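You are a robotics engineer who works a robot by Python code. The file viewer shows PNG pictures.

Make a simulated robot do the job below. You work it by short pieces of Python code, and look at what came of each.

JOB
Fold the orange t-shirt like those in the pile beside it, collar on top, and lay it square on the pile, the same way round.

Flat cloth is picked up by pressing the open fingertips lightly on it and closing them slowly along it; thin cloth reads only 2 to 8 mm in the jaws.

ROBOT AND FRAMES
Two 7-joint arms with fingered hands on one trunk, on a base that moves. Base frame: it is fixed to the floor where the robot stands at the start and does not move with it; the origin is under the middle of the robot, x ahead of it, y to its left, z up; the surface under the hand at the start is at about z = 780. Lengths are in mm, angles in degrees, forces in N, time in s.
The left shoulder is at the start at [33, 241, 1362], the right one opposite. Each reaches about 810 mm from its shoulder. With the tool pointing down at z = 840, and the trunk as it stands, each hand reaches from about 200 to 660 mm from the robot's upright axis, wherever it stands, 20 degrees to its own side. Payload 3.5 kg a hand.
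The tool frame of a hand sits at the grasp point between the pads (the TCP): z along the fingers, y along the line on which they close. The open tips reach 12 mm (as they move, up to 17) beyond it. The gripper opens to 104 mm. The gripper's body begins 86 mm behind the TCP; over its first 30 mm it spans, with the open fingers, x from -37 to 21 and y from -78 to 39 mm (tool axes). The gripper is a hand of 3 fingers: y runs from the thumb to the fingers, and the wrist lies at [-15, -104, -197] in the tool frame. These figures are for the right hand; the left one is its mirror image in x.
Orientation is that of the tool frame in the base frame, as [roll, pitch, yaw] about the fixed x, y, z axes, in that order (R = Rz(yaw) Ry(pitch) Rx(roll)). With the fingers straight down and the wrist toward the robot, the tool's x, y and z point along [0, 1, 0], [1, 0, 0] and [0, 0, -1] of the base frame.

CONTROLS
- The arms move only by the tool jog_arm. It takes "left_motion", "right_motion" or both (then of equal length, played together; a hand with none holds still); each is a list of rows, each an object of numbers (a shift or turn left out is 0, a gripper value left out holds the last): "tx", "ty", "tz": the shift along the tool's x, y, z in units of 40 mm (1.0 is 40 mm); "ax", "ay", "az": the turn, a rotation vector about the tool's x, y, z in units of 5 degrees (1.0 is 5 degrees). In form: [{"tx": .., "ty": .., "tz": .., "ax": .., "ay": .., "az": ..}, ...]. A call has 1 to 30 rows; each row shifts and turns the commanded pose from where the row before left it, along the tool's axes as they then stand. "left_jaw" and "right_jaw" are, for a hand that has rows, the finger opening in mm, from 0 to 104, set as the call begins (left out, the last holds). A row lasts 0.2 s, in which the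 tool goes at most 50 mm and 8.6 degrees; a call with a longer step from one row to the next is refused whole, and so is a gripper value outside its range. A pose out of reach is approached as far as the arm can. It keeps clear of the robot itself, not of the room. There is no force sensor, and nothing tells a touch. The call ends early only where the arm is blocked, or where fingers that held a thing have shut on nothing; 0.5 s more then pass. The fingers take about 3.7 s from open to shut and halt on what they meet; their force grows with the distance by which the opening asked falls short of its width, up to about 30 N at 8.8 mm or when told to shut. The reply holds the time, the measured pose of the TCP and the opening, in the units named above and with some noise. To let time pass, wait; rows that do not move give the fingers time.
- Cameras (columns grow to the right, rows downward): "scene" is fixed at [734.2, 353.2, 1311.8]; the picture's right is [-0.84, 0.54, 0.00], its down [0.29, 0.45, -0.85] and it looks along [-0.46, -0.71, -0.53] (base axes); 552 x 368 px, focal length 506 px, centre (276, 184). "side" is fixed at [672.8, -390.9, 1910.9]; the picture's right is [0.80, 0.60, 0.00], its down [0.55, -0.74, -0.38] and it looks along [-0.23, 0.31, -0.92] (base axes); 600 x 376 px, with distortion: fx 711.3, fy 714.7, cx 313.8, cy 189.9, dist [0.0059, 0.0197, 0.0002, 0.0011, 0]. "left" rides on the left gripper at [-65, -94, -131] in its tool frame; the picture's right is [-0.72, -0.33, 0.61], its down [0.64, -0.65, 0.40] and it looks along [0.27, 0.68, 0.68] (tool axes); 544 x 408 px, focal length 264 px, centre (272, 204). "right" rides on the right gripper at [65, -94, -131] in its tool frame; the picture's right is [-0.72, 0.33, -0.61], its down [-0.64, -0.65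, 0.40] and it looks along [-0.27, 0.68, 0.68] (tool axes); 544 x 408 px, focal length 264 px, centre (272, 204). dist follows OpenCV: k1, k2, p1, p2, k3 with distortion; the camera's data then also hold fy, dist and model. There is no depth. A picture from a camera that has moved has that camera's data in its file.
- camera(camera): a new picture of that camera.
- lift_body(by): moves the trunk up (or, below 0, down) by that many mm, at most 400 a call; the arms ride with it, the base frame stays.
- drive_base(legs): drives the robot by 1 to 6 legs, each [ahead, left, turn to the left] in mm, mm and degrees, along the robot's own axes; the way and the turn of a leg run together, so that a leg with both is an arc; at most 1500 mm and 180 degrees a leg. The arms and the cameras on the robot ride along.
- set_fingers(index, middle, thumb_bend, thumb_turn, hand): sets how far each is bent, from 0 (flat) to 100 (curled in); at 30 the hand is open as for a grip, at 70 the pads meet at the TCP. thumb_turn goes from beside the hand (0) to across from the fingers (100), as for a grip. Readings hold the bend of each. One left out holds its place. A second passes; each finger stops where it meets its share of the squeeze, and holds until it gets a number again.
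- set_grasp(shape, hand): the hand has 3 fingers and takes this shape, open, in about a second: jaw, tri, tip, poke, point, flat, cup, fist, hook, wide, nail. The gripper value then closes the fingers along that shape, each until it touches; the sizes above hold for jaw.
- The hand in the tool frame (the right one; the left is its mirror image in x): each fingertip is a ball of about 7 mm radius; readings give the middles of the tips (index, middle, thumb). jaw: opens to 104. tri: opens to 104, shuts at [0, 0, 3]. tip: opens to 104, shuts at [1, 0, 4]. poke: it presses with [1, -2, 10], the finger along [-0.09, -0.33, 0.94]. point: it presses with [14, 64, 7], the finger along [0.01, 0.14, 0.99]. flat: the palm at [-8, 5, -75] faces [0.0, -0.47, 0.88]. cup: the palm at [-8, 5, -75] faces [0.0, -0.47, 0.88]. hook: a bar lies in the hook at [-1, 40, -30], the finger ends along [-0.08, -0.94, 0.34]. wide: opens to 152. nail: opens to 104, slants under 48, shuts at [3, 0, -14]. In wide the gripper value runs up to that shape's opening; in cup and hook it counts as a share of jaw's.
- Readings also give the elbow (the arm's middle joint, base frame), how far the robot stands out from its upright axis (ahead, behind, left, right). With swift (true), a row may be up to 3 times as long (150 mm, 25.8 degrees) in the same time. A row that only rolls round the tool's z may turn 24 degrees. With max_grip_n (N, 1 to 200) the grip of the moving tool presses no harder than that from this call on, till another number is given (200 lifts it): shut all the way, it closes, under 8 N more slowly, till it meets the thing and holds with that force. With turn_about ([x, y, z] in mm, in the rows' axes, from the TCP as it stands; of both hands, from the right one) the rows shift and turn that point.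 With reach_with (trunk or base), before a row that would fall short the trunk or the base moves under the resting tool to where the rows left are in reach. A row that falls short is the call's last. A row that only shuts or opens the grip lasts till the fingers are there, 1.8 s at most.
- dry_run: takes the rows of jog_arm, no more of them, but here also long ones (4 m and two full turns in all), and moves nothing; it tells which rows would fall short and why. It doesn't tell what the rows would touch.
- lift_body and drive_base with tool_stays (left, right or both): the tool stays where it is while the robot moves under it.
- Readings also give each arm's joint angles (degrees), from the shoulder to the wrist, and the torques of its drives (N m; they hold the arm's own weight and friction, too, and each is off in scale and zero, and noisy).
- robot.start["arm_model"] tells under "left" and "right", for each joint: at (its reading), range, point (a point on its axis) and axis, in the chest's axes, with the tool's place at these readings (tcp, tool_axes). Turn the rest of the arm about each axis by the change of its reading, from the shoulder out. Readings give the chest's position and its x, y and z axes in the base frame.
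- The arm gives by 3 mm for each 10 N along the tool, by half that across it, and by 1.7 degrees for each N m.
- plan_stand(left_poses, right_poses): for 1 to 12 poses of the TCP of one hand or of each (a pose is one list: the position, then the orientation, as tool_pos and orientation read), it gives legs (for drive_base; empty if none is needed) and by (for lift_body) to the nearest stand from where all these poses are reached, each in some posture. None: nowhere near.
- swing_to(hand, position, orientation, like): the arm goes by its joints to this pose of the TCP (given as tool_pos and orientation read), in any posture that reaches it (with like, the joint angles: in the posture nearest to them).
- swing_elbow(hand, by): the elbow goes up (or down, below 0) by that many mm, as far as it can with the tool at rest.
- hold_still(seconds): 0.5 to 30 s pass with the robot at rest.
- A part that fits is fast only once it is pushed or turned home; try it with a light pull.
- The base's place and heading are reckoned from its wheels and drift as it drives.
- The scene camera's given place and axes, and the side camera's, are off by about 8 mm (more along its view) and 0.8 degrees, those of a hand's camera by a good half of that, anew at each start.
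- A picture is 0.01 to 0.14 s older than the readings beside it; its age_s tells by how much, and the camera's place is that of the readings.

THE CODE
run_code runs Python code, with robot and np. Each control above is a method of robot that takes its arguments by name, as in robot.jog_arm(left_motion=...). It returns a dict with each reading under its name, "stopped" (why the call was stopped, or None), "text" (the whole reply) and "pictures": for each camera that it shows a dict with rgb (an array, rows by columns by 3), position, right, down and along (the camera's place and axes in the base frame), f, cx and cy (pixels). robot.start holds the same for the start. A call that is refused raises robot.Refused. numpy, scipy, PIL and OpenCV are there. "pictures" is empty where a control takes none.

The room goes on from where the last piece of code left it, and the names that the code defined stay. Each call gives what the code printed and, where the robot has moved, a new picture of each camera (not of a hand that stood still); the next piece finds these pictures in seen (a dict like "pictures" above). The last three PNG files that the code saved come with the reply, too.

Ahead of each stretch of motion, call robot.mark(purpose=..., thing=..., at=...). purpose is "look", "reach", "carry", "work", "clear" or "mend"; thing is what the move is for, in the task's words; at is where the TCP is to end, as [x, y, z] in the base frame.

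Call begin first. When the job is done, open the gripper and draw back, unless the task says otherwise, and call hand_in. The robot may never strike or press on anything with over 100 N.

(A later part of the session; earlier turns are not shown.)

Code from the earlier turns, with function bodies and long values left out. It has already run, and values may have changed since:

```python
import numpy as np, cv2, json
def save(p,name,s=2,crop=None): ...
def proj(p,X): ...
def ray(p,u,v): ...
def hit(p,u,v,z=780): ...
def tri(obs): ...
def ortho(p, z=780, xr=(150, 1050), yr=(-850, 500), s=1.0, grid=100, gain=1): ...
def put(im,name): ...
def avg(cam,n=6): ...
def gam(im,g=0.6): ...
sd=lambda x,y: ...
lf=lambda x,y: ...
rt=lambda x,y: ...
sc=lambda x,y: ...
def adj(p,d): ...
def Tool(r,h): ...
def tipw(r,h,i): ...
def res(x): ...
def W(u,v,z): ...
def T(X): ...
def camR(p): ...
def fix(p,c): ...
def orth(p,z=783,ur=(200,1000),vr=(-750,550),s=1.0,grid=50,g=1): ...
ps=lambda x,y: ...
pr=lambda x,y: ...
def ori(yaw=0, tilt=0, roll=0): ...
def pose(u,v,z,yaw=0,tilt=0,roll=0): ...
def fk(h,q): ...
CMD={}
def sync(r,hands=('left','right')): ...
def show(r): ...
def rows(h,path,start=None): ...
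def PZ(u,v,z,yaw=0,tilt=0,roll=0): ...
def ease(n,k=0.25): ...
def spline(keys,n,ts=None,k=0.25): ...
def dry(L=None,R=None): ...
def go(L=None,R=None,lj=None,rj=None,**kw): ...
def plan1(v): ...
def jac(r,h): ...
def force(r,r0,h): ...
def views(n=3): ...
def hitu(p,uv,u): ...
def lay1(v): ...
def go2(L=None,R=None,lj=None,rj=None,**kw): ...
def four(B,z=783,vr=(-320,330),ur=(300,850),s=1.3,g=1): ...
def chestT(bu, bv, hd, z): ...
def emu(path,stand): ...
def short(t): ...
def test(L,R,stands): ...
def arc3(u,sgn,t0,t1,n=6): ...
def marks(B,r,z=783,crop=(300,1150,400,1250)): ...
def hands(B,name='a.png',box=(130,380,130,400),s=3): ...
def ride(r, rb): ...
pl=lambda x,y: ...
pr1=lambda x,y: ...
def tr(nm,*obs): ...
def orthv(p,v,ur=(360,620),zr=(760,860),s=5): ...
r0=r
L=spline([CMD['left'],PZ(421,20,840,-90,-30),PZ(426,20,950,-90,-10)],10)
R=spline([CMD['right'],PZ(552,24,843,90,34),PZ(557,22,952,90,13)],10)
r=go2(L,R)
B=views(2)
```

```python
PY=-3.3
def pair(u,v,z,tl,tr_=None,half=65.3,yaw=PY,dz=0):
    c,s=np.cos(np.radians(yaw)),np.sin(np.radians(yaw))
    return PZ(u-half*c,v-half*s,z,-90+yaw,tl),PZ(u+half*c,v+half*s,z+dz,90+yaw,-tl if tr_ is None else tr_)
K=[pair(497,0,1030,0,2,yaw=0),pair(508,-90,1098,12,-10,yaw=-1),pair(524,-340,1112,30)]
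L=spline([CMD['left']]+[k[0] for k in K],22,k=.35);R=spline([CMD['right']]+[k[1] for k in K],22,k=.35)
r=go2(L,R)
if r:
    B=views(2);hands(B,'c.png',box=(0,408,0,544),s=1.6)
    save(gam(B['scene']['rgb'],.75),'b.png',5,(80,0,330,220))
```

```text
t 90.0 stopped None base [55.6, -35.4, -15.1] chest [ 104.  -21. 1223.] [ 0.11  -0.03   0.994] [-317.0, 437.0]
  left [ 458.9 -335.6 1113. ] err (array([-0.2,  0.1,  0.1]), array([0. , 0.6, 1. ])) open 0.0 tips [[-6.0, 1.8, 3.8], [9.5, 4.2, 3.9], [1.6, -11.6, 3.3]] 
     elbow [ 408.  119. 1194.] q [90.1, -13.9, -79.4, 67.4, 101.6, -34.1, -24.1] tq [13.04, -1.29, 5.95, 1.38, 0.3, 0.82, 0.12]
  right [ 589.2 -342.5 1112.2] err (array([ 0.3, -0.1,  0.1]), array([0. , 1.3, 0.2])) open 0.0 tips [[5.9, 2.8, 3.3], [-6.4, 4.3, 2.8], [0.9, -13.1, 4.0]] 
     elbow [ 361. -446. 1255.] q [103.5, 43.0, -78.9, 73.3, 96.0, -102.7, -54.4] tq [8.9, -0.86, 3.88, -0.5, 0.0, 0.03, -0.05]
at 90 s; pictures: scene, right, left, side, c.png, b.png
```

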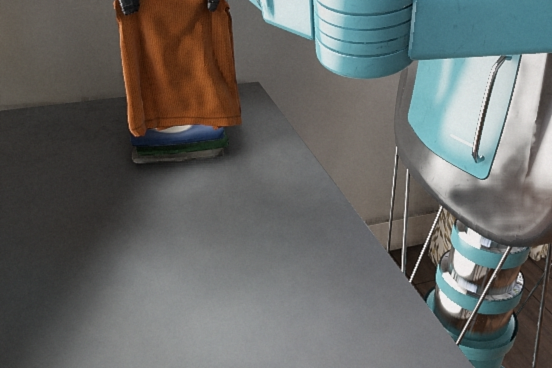

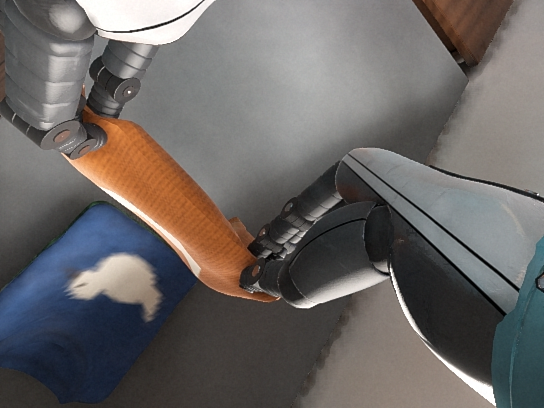

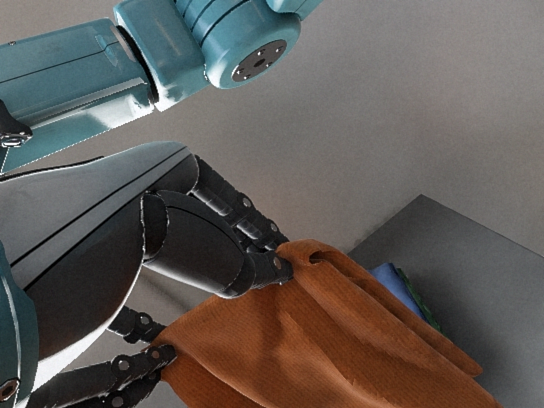

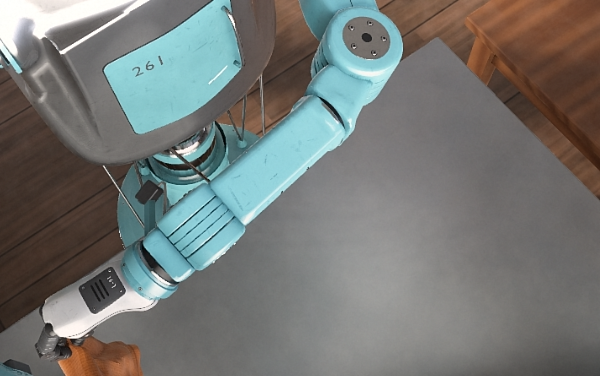

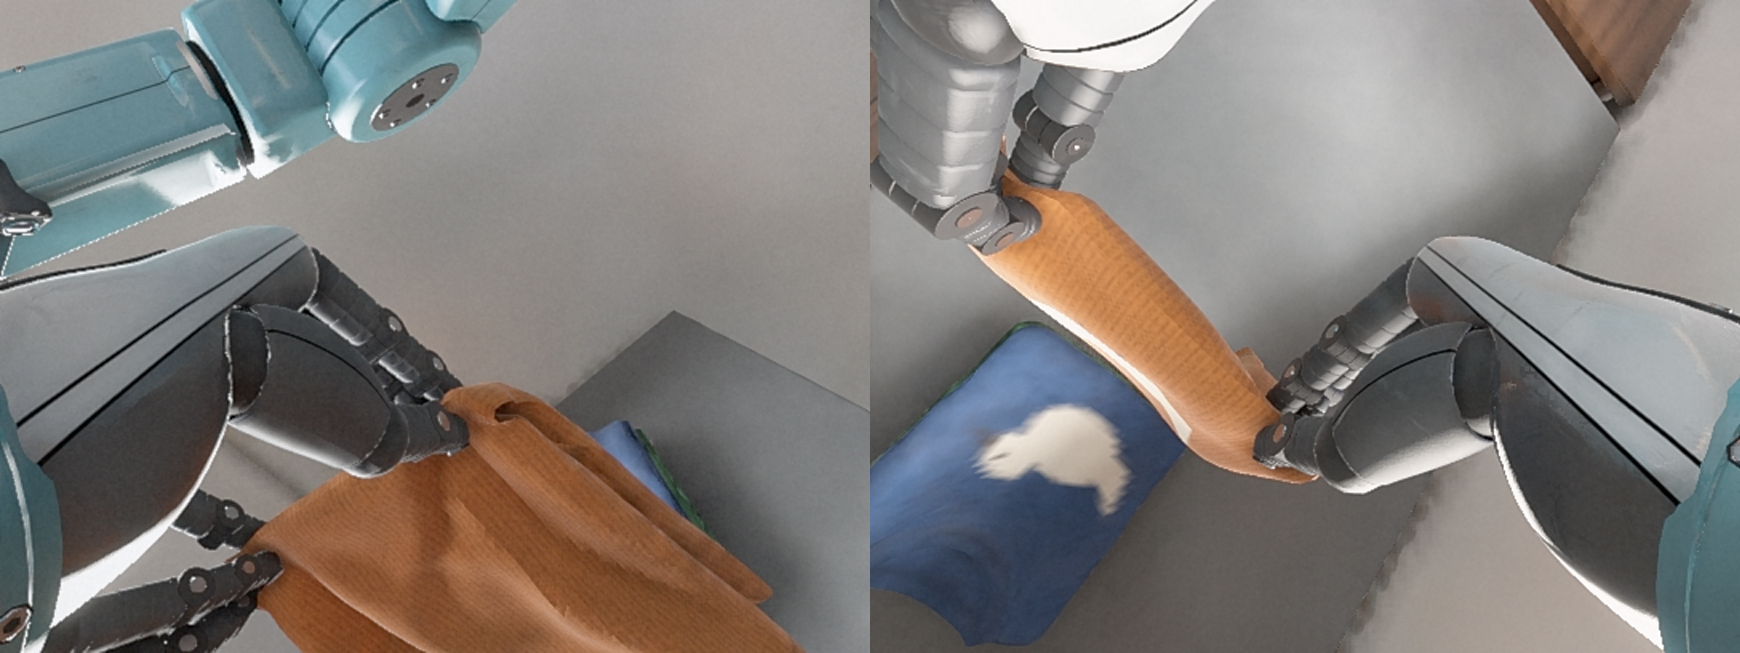

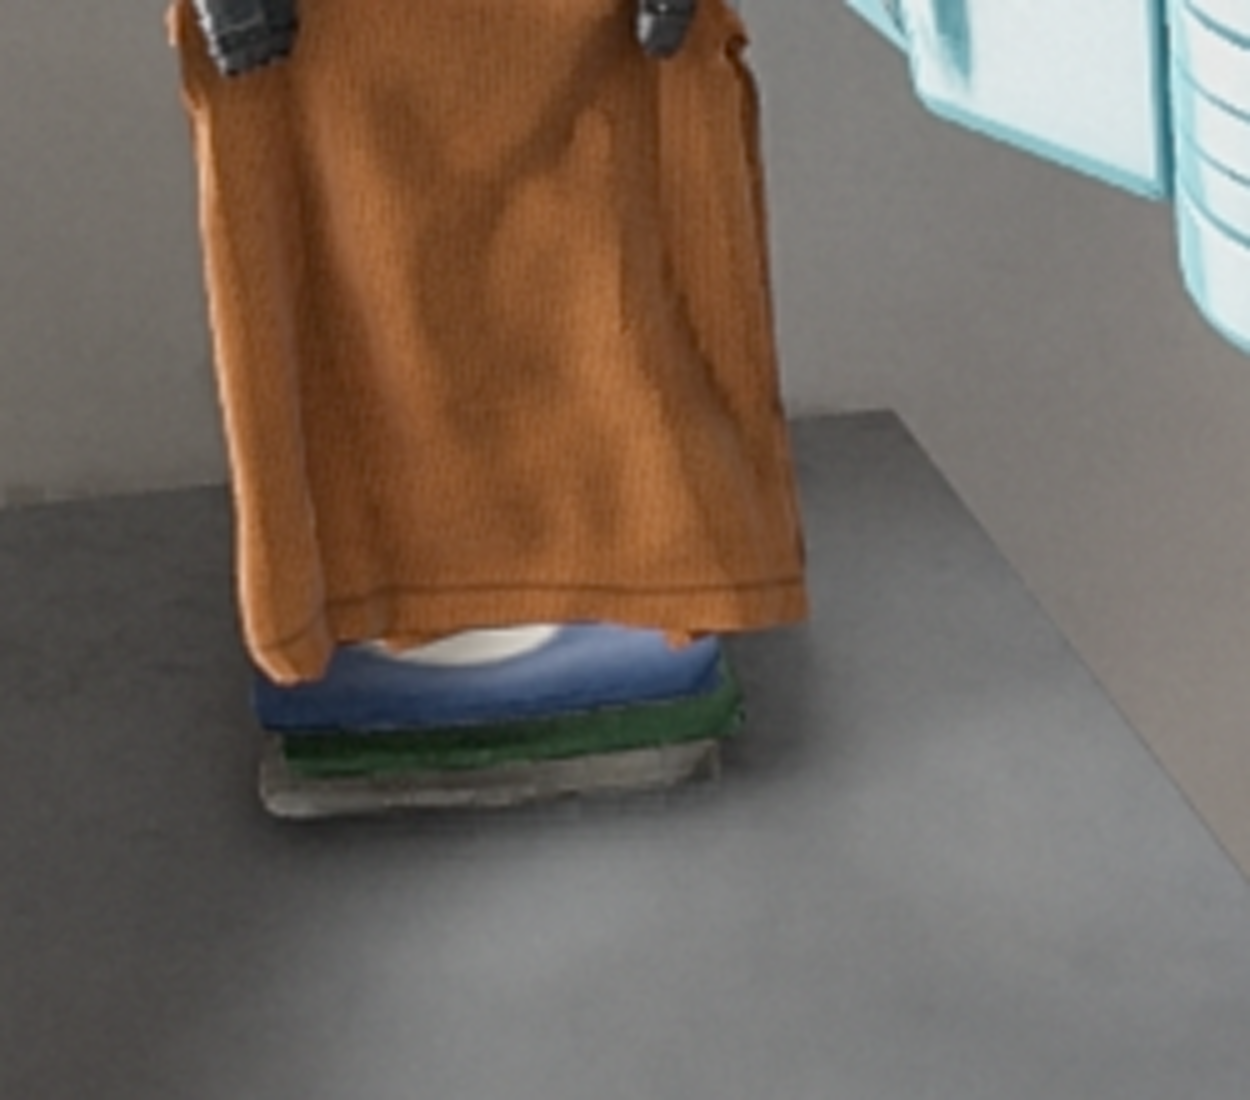

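```python
print(r['stands out'])
B5=views(5)
put(orth(B5['right'],832,(400,680),(-700,-320),3.5,grid=20,g=.6),'a.png')
save(gam(B5['right']['rgb'],.55),'b.png',5,(0,185,220,408))
put(np.hstack([orthv(B5['scene'],-340,ur=(380,660),zr=(820,1130),s=2.5),orthv(B5['left'],-345,ur=(380,660),zr=(820,1130),s=2.5)]),'c.png')
```

```text
[590.0, 240.0, 300.0, 490.0]
at 90 s; pictures: a.png, b.png, c.png
```

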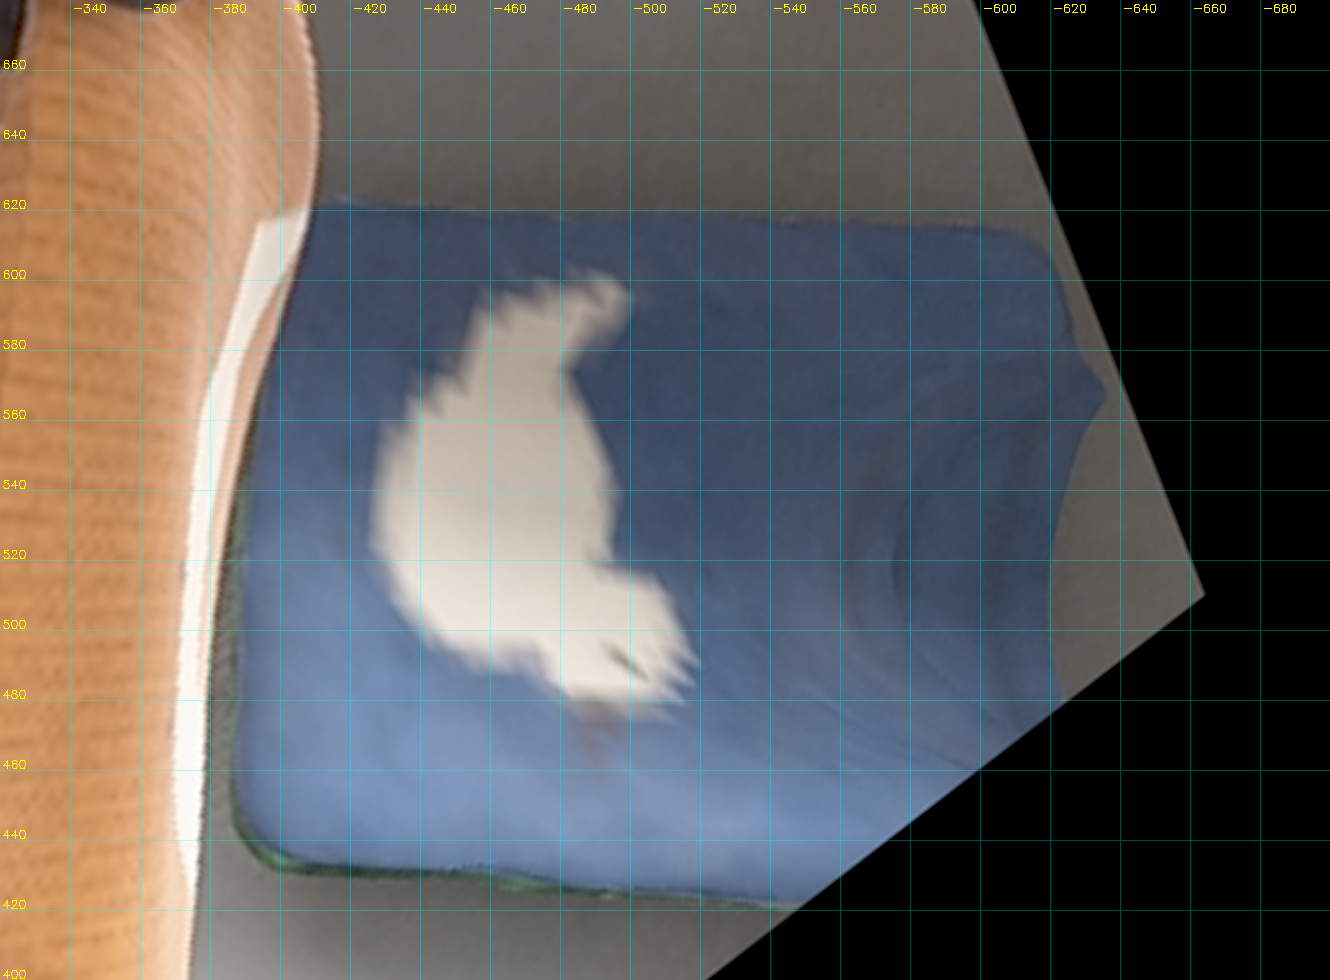

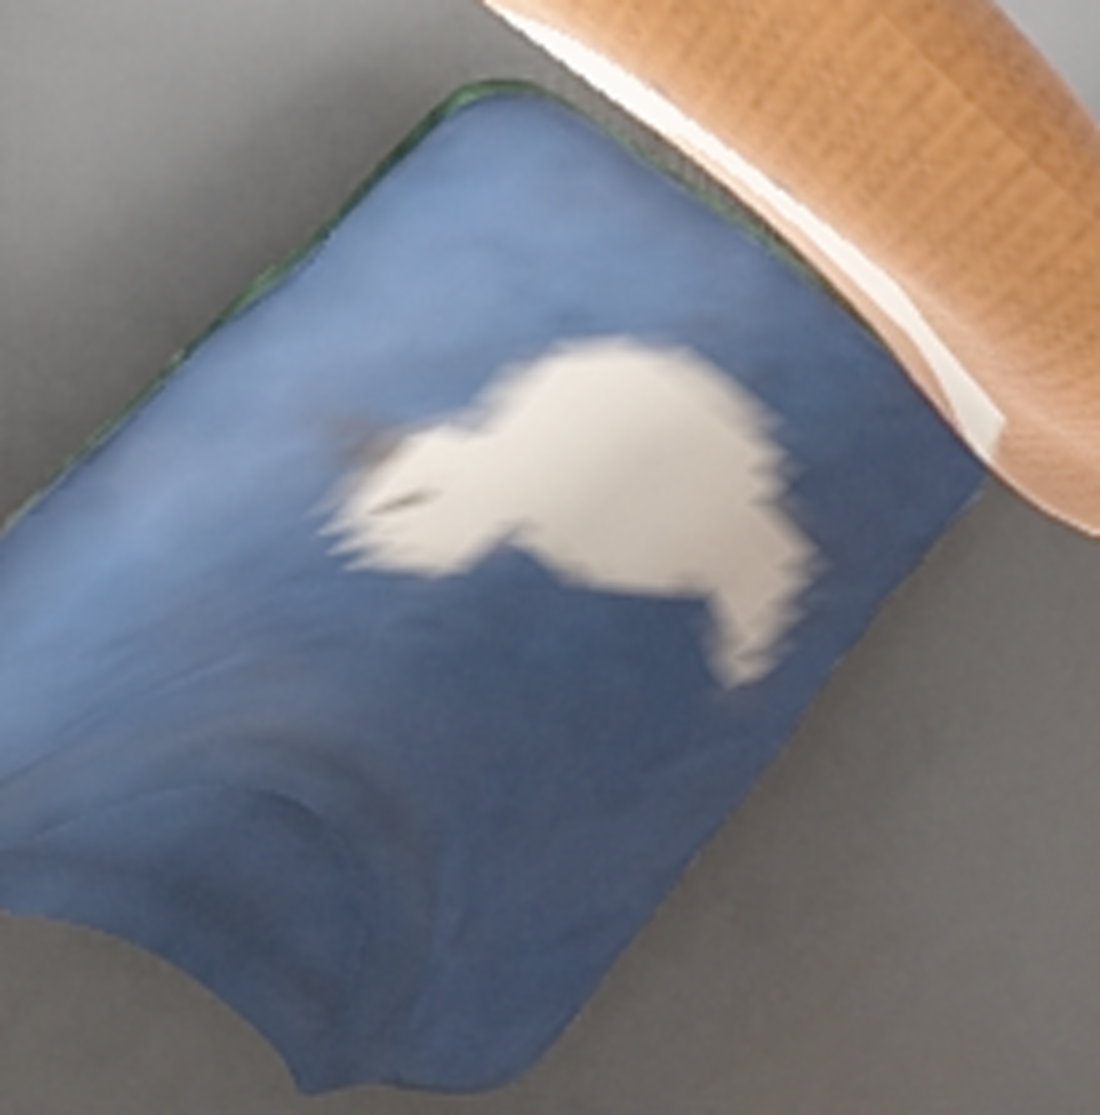

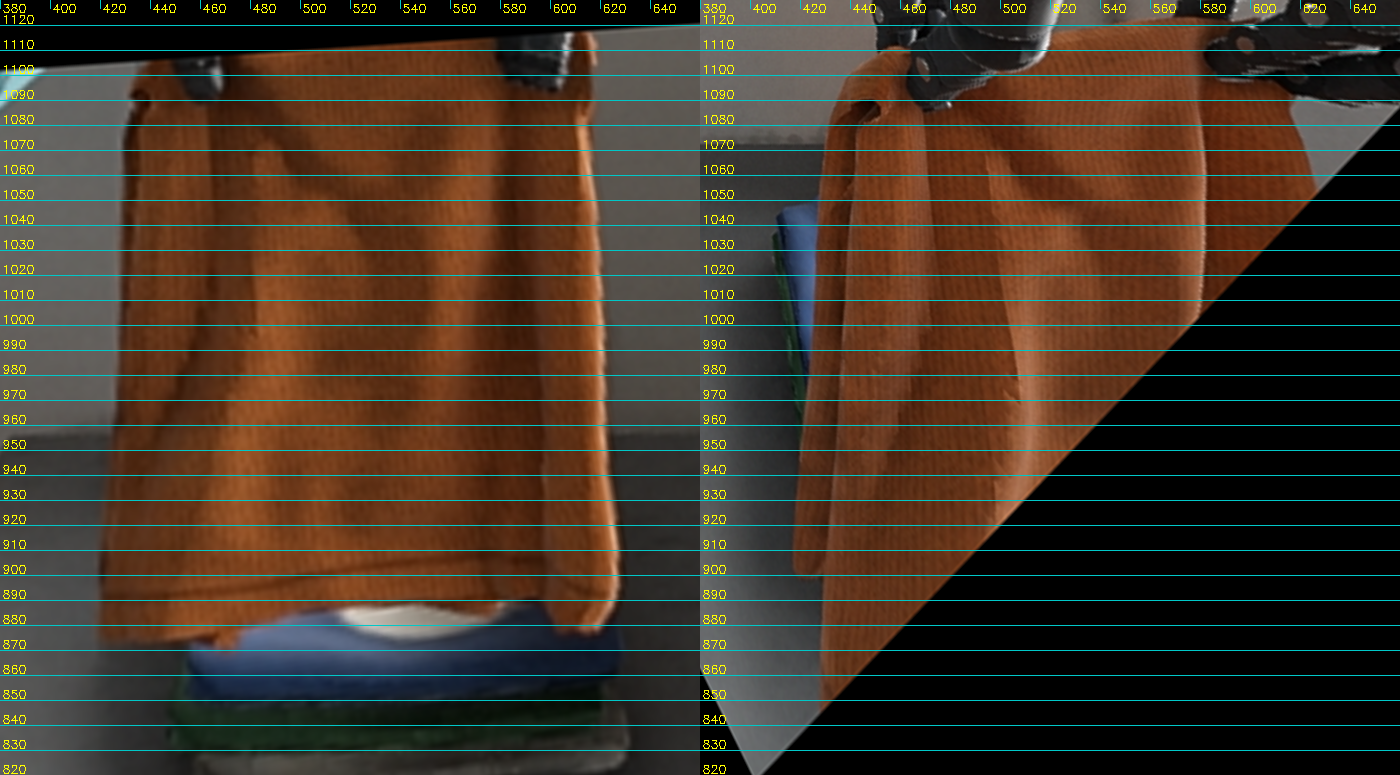

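```python
robot.mark(purpose='carry',thing='orange t-shirt',at=list(W(459,-595,1112)))
rb=r;r=robot.drive_base(legs=[[0,-258,0]]);show(r);sync(r);print(r['stands out'])
B=views(3);hands(B,'c.png',box=(0,408,0,544),s=1.6)
save(gam(B['scene']['rgb'],.7),'b.png',6,(90,0,290,185))
put(orth(B['left'],832,(380,680),(-760,-320),3,grid=20,g=.6),'a.png')
```

```text
t 92.3 stopped None base [-10.6, -289.9, -14.9] chest [ 104. -283. 1223.] [ 0.11  -0.03   0.994] [-317.0, 437.0]
  left [ 460.6 -596.4 1112.9] err (array([-0.2,  0.2, -0.1]), array([   1.8, -260.2,    0.9])) open 0.0 tips [[-6.0, 1.8, 3.8], [9.5, 4.2, 3.9], [1.6, -11.6, 3.3]] 
     elbow [ 407. -141. 1194.] q [90.1, -13.9, -79.3, 67.3, 101.6, -34.1, -24.1] tq [12.19, -1.55, 5.94, 1.38, 0.29, 0.82, 0.08]
  right [ 590.9 -602.7 1112. ] err (array([ 0.3, -0.2, -0.1]), array([   1.7, -258.9,    0. ])) open 0.0 tips [[5.9, 2.8, 3.3], [-6.4, 4.3, 2.8], [0.9, -13.1, 4.0]] 
     elbow [ 363. -708. 1255.] q [103.5, 42.9, -78.9, 73.3, 96.0, -102.7, -54.4] tq [9.21, -0.64, 3.86, -0.21, 0.1, 0.09, -0.05]
[590.0, 240.0, 300.0, 490.0]
at 94 s; pictures: scene, right, left, side, c.png, b.png, a.png
```

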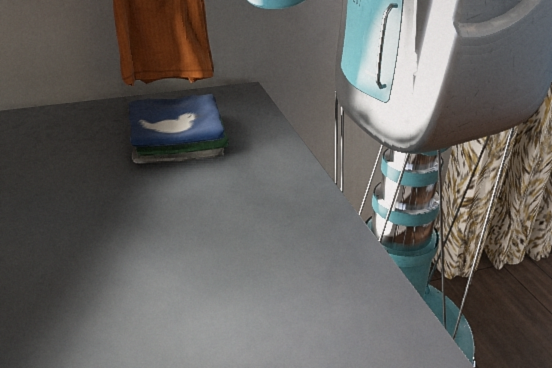

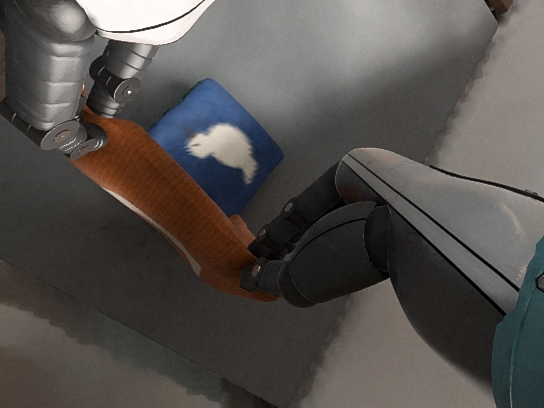

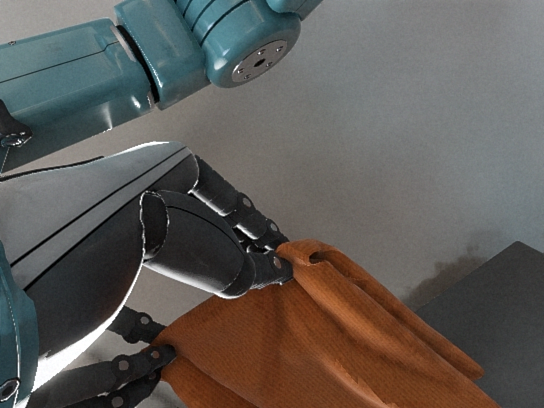

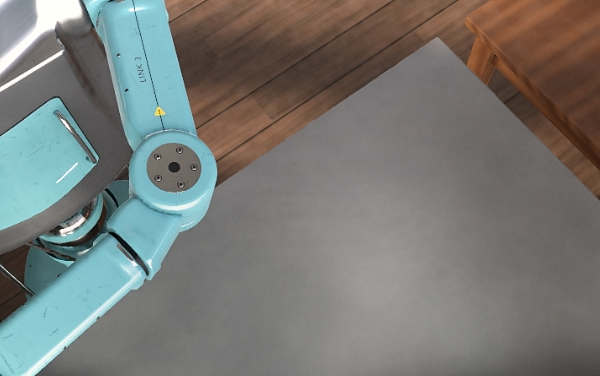

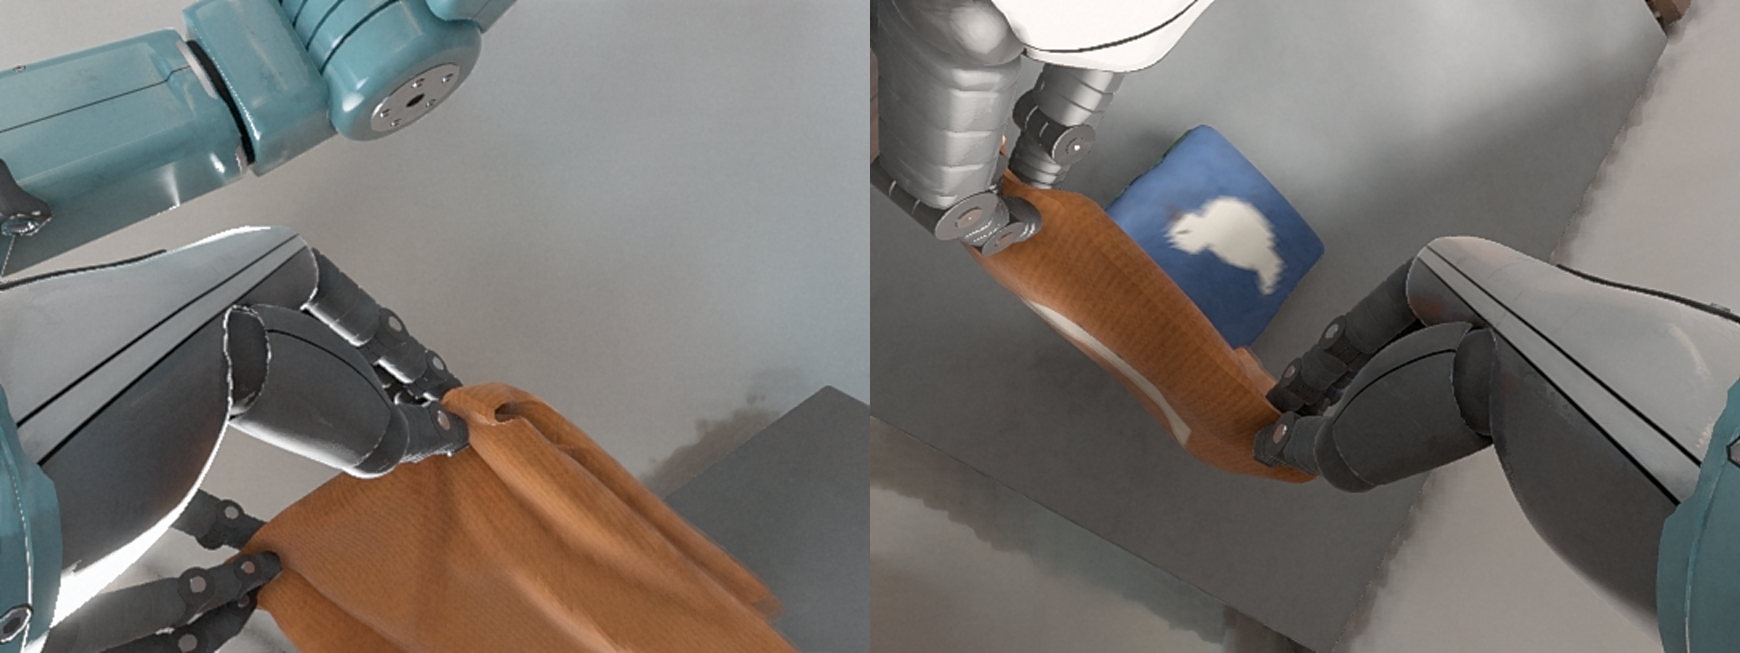

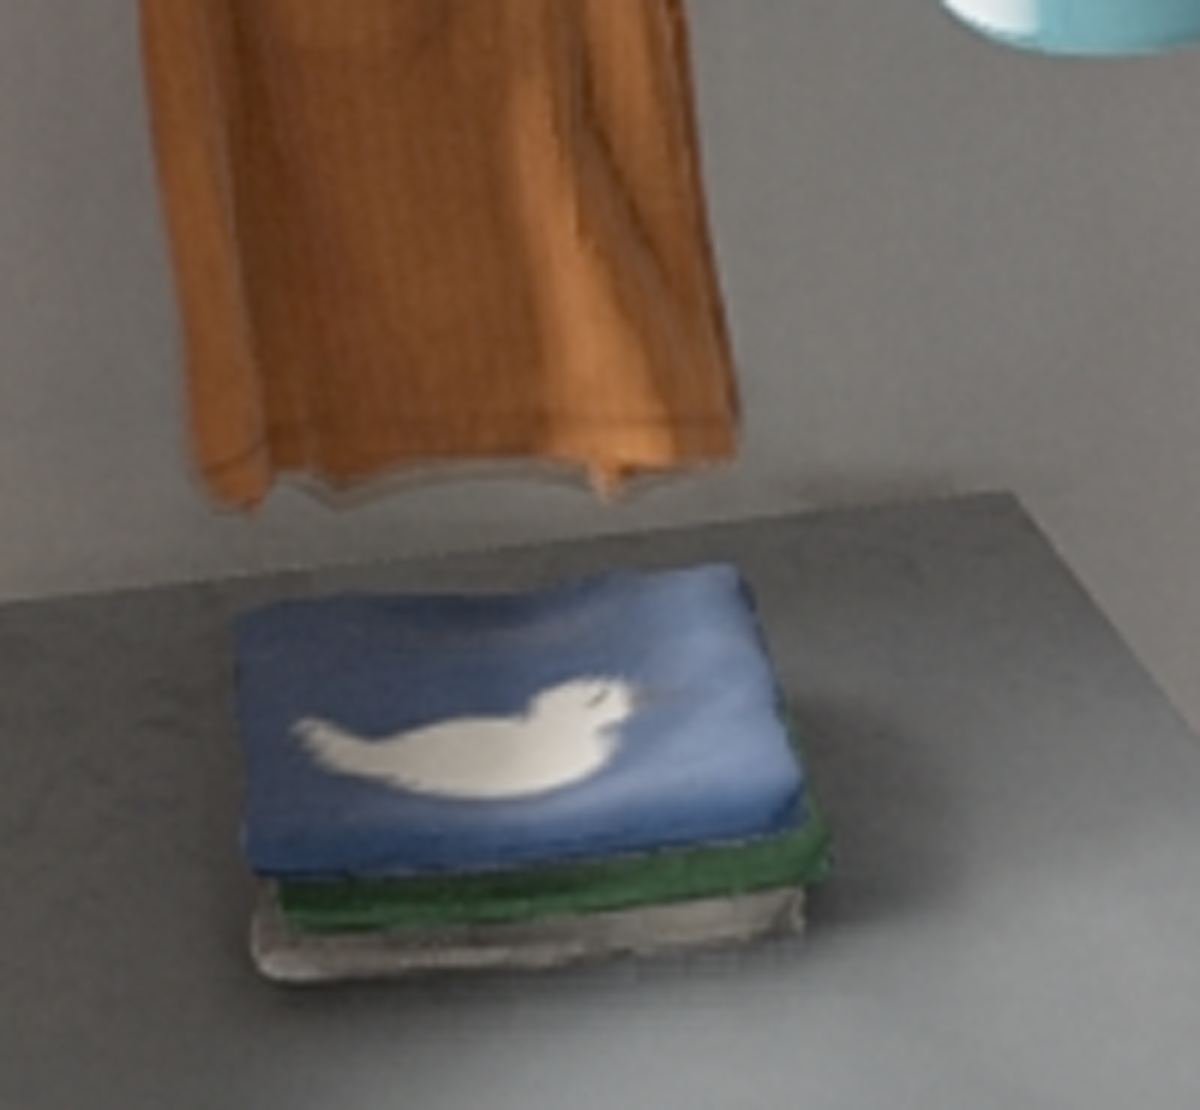

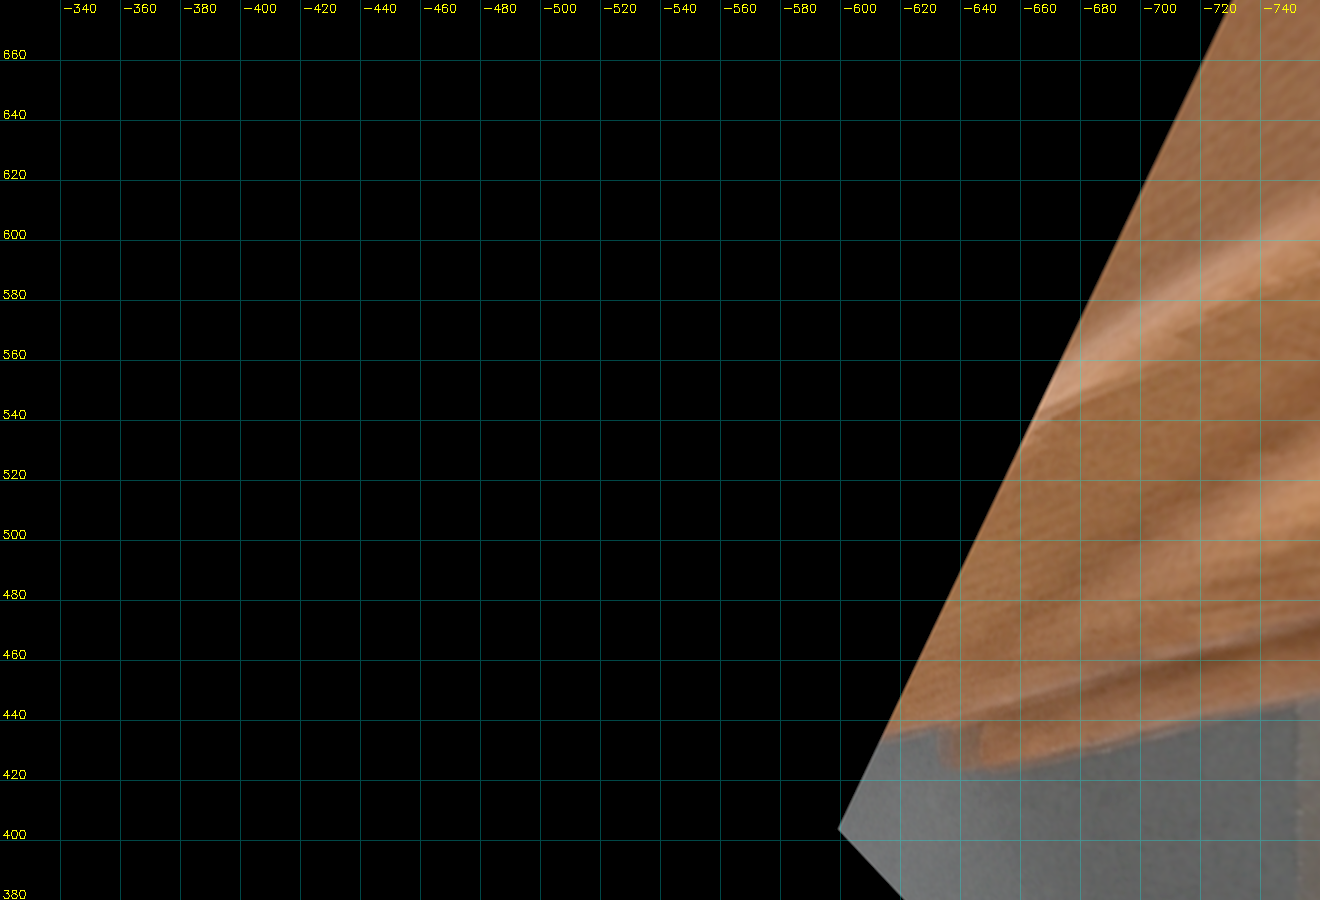

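```python
B6=views(4)
put(np.hstack([orth(B6['right'],834,(390,670),(-680,-340),2.5,grid=20,g=.6),orth(B5['right'],834,(390,670),(-680,-340),2.5,grid=20,g=.6)]),'a.png')
save(gam(B6['right']['rgb'],.55),'b.png',6,(120,60,320,260))
put(orthv(B6['scene'],-605,ur=(380,660),zr=(780,1000),s=4),'c.png')
print(T(B6['right']['position']),T(B5['right']['position']),T(B6['left']['position']))
print(T(hit(B6['left'],519,241)))
```

```text
[ 522.00957394 -610.67263345 1274.76247736] [ 520.22589591 -350.0116428  1274.7629174 ] [ 404.51835872 -440.22036014 1179.11059536]
[ 260.02624098 -796.53604841  780.        ]
at 95 s; pictures: a.png, b.png, c.png
```

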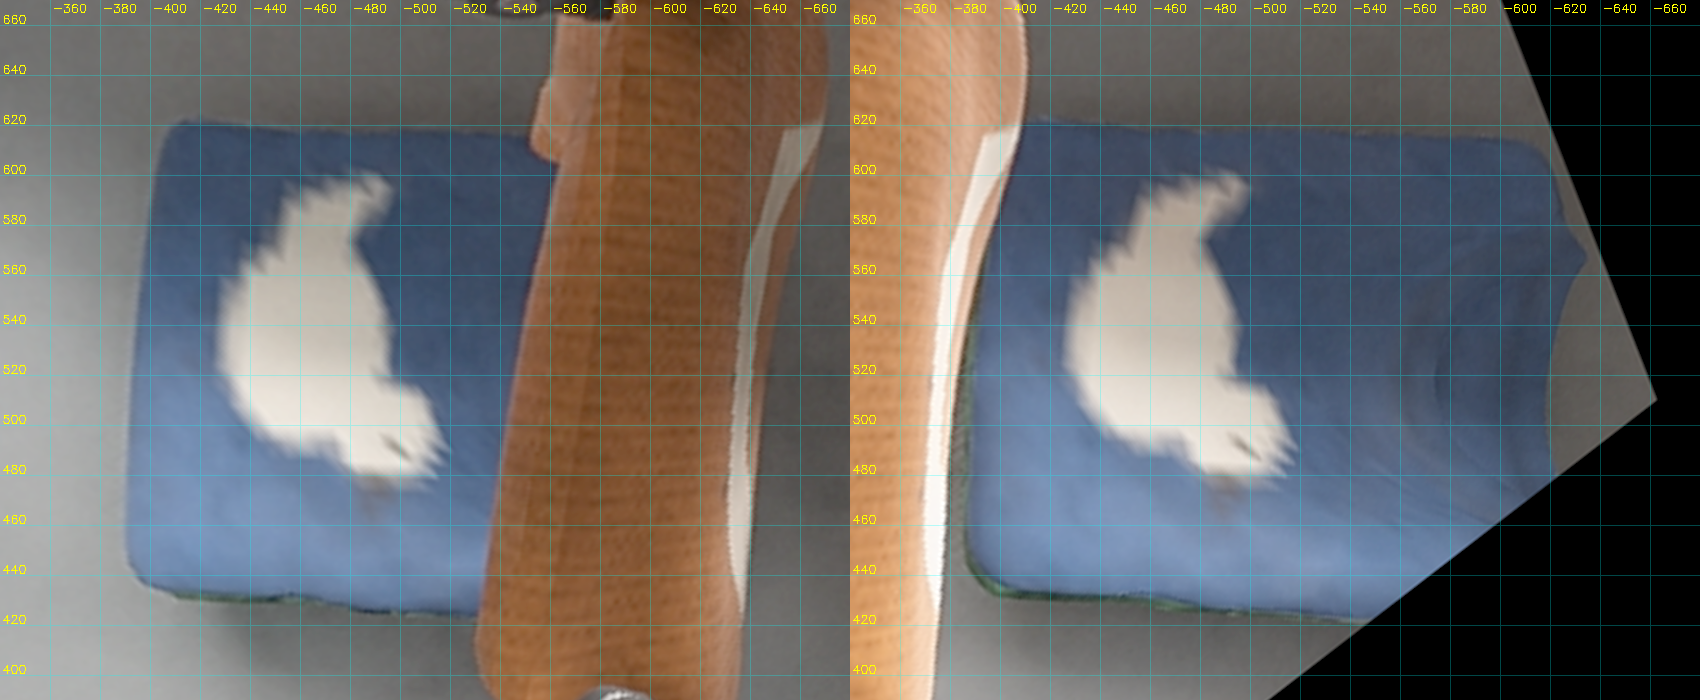

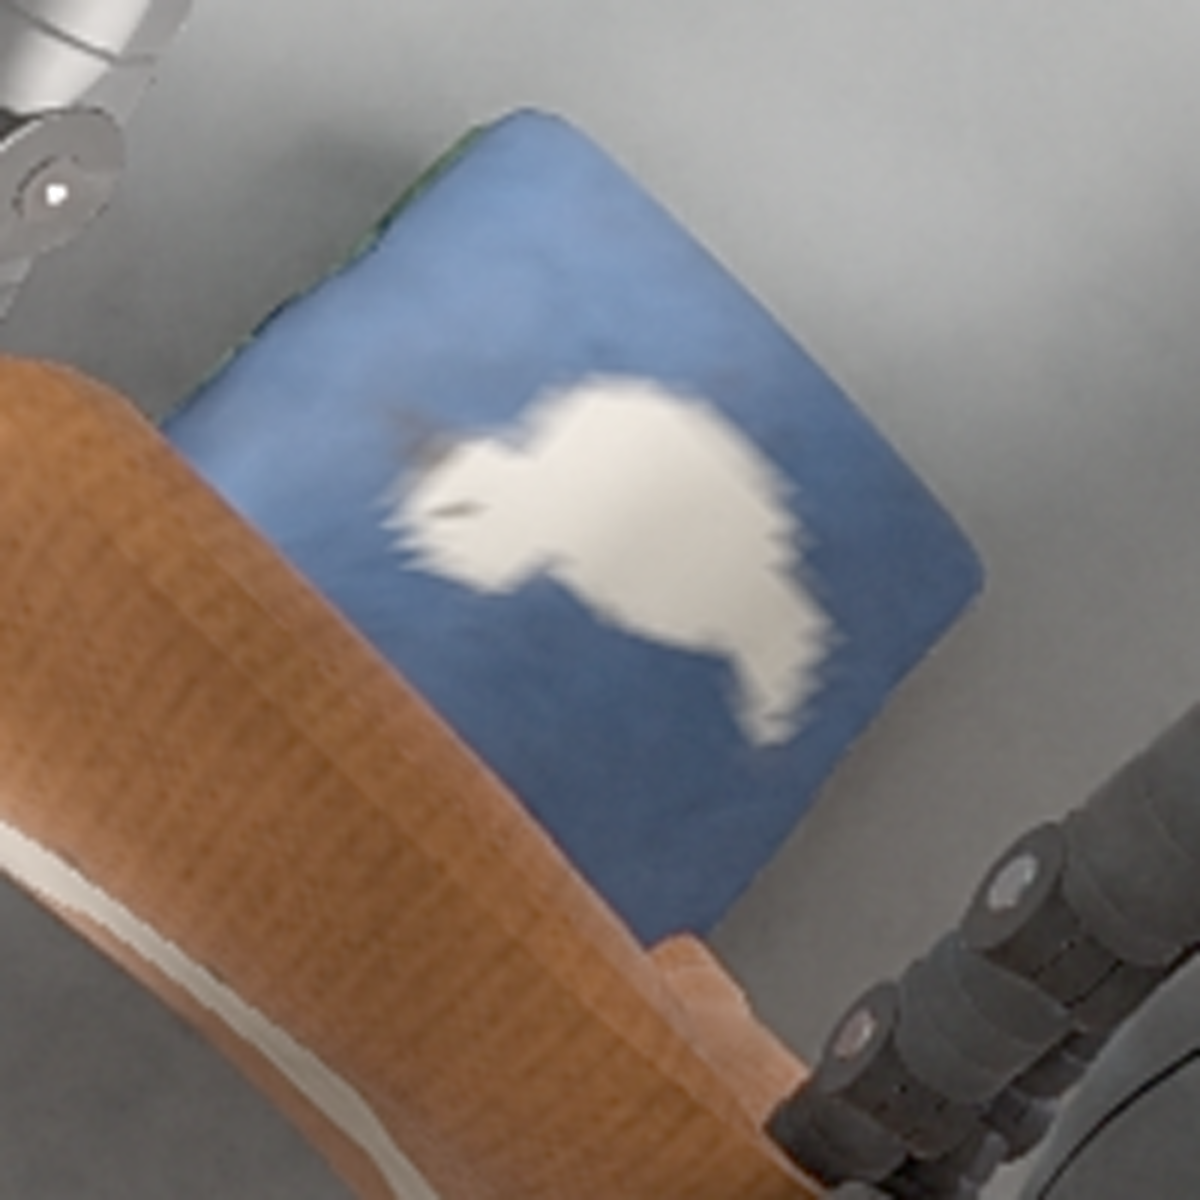

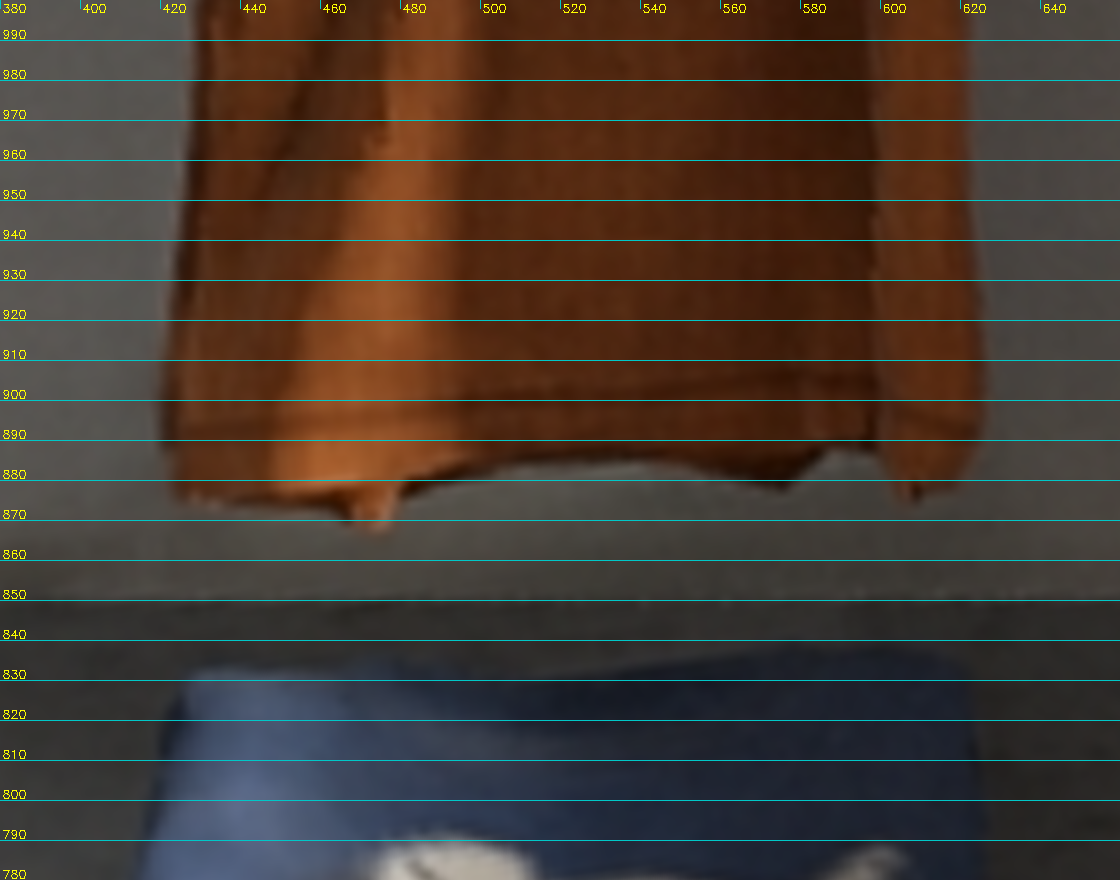

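```python
robot.mark(purpose='carry',thing='orange t-shirt',at=list(W(472,-395,857)))
K=[pair(525,-635,1100,36,-34),pair(525,-651,1082,40,-37)]
L=spline([CMD['left']]+[k[0] for k in K],7,k=.45);R=spline([CMD['right']]+[k[1] for k in K],7,k=.45)
K2=[pair(525,-646,1064,40,-37),pair(526,-612,1038,40,-37),pair(529,-560,998,39,-36)]
L2=spline([L[-1]]+[k[0] for k in K2],9,k=.3);R2=spline([R[-1]]+[k[1] for k in K2],9,k=.3)
r=go2(L+L2,R+R2)
if r:
    print(r['stands out'])
    B=views(3);hands(B,'c.png',box=(0,408,0,544),s=1.6)
    save(gam(B['scene']['rgb'],.7),'b.png',6,(90,0,290,185))
    put(np.hstack([orth(B['right'],845,(390,670),(-700,-340),2.3,grid=20,g=.6),orth(B['left'],832,(390,670),(-700,-340),2.3,grid=20,g=.6)]),'a.png')
```

```text
t 98.5 stopped None base [-10.8, -290.4, -14.9] chest [ 104. -284. 1223.] [ 0.11  -0.03   0.993] [-317.0, 437.0]
  left [ 463.8 -556.6  998. ] err (array([-0.2, -0.2, -0.1]), array([ 0. , -0.3,  0. ])) open 0.0 tips [[-6.0, 1.8, 3.8], [9.5, 4.2, 3.9], [1.6, -11.3, 2.8]] 
     elbow [ 398.  -89. 1102.] q [72.9, -3.5, -85.3, 73.4, 118.3, -21.4, -54.8] tq [12.51, -3.28, 5.78, 2.27, 0.3, 0.47, 0.08]
  right [ 593.7 -563.5  998.6] err (array([ 0.2, -0.2,  0. ]), array([-0.5,  0.2,  0.6])) open 0.0 tips [[5.9, 2.8, 3.3], [-6.4, 4.3, 2.8], [0.9, -13.1, 4.0]] 
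     elbow [ 379. -689. 1205.] q [92.4, 38.6, -83.3, 78.6, 86.5, -92.7, -46.8] tq [9.14, 0.66, 4.14, 0.13, 0.03, 0.03, -0.04]
[600.0, 240.0, 300.0, 480.0]
at 98 s; pictures: scene, right, left, side, c.png, b.png, a.png
```

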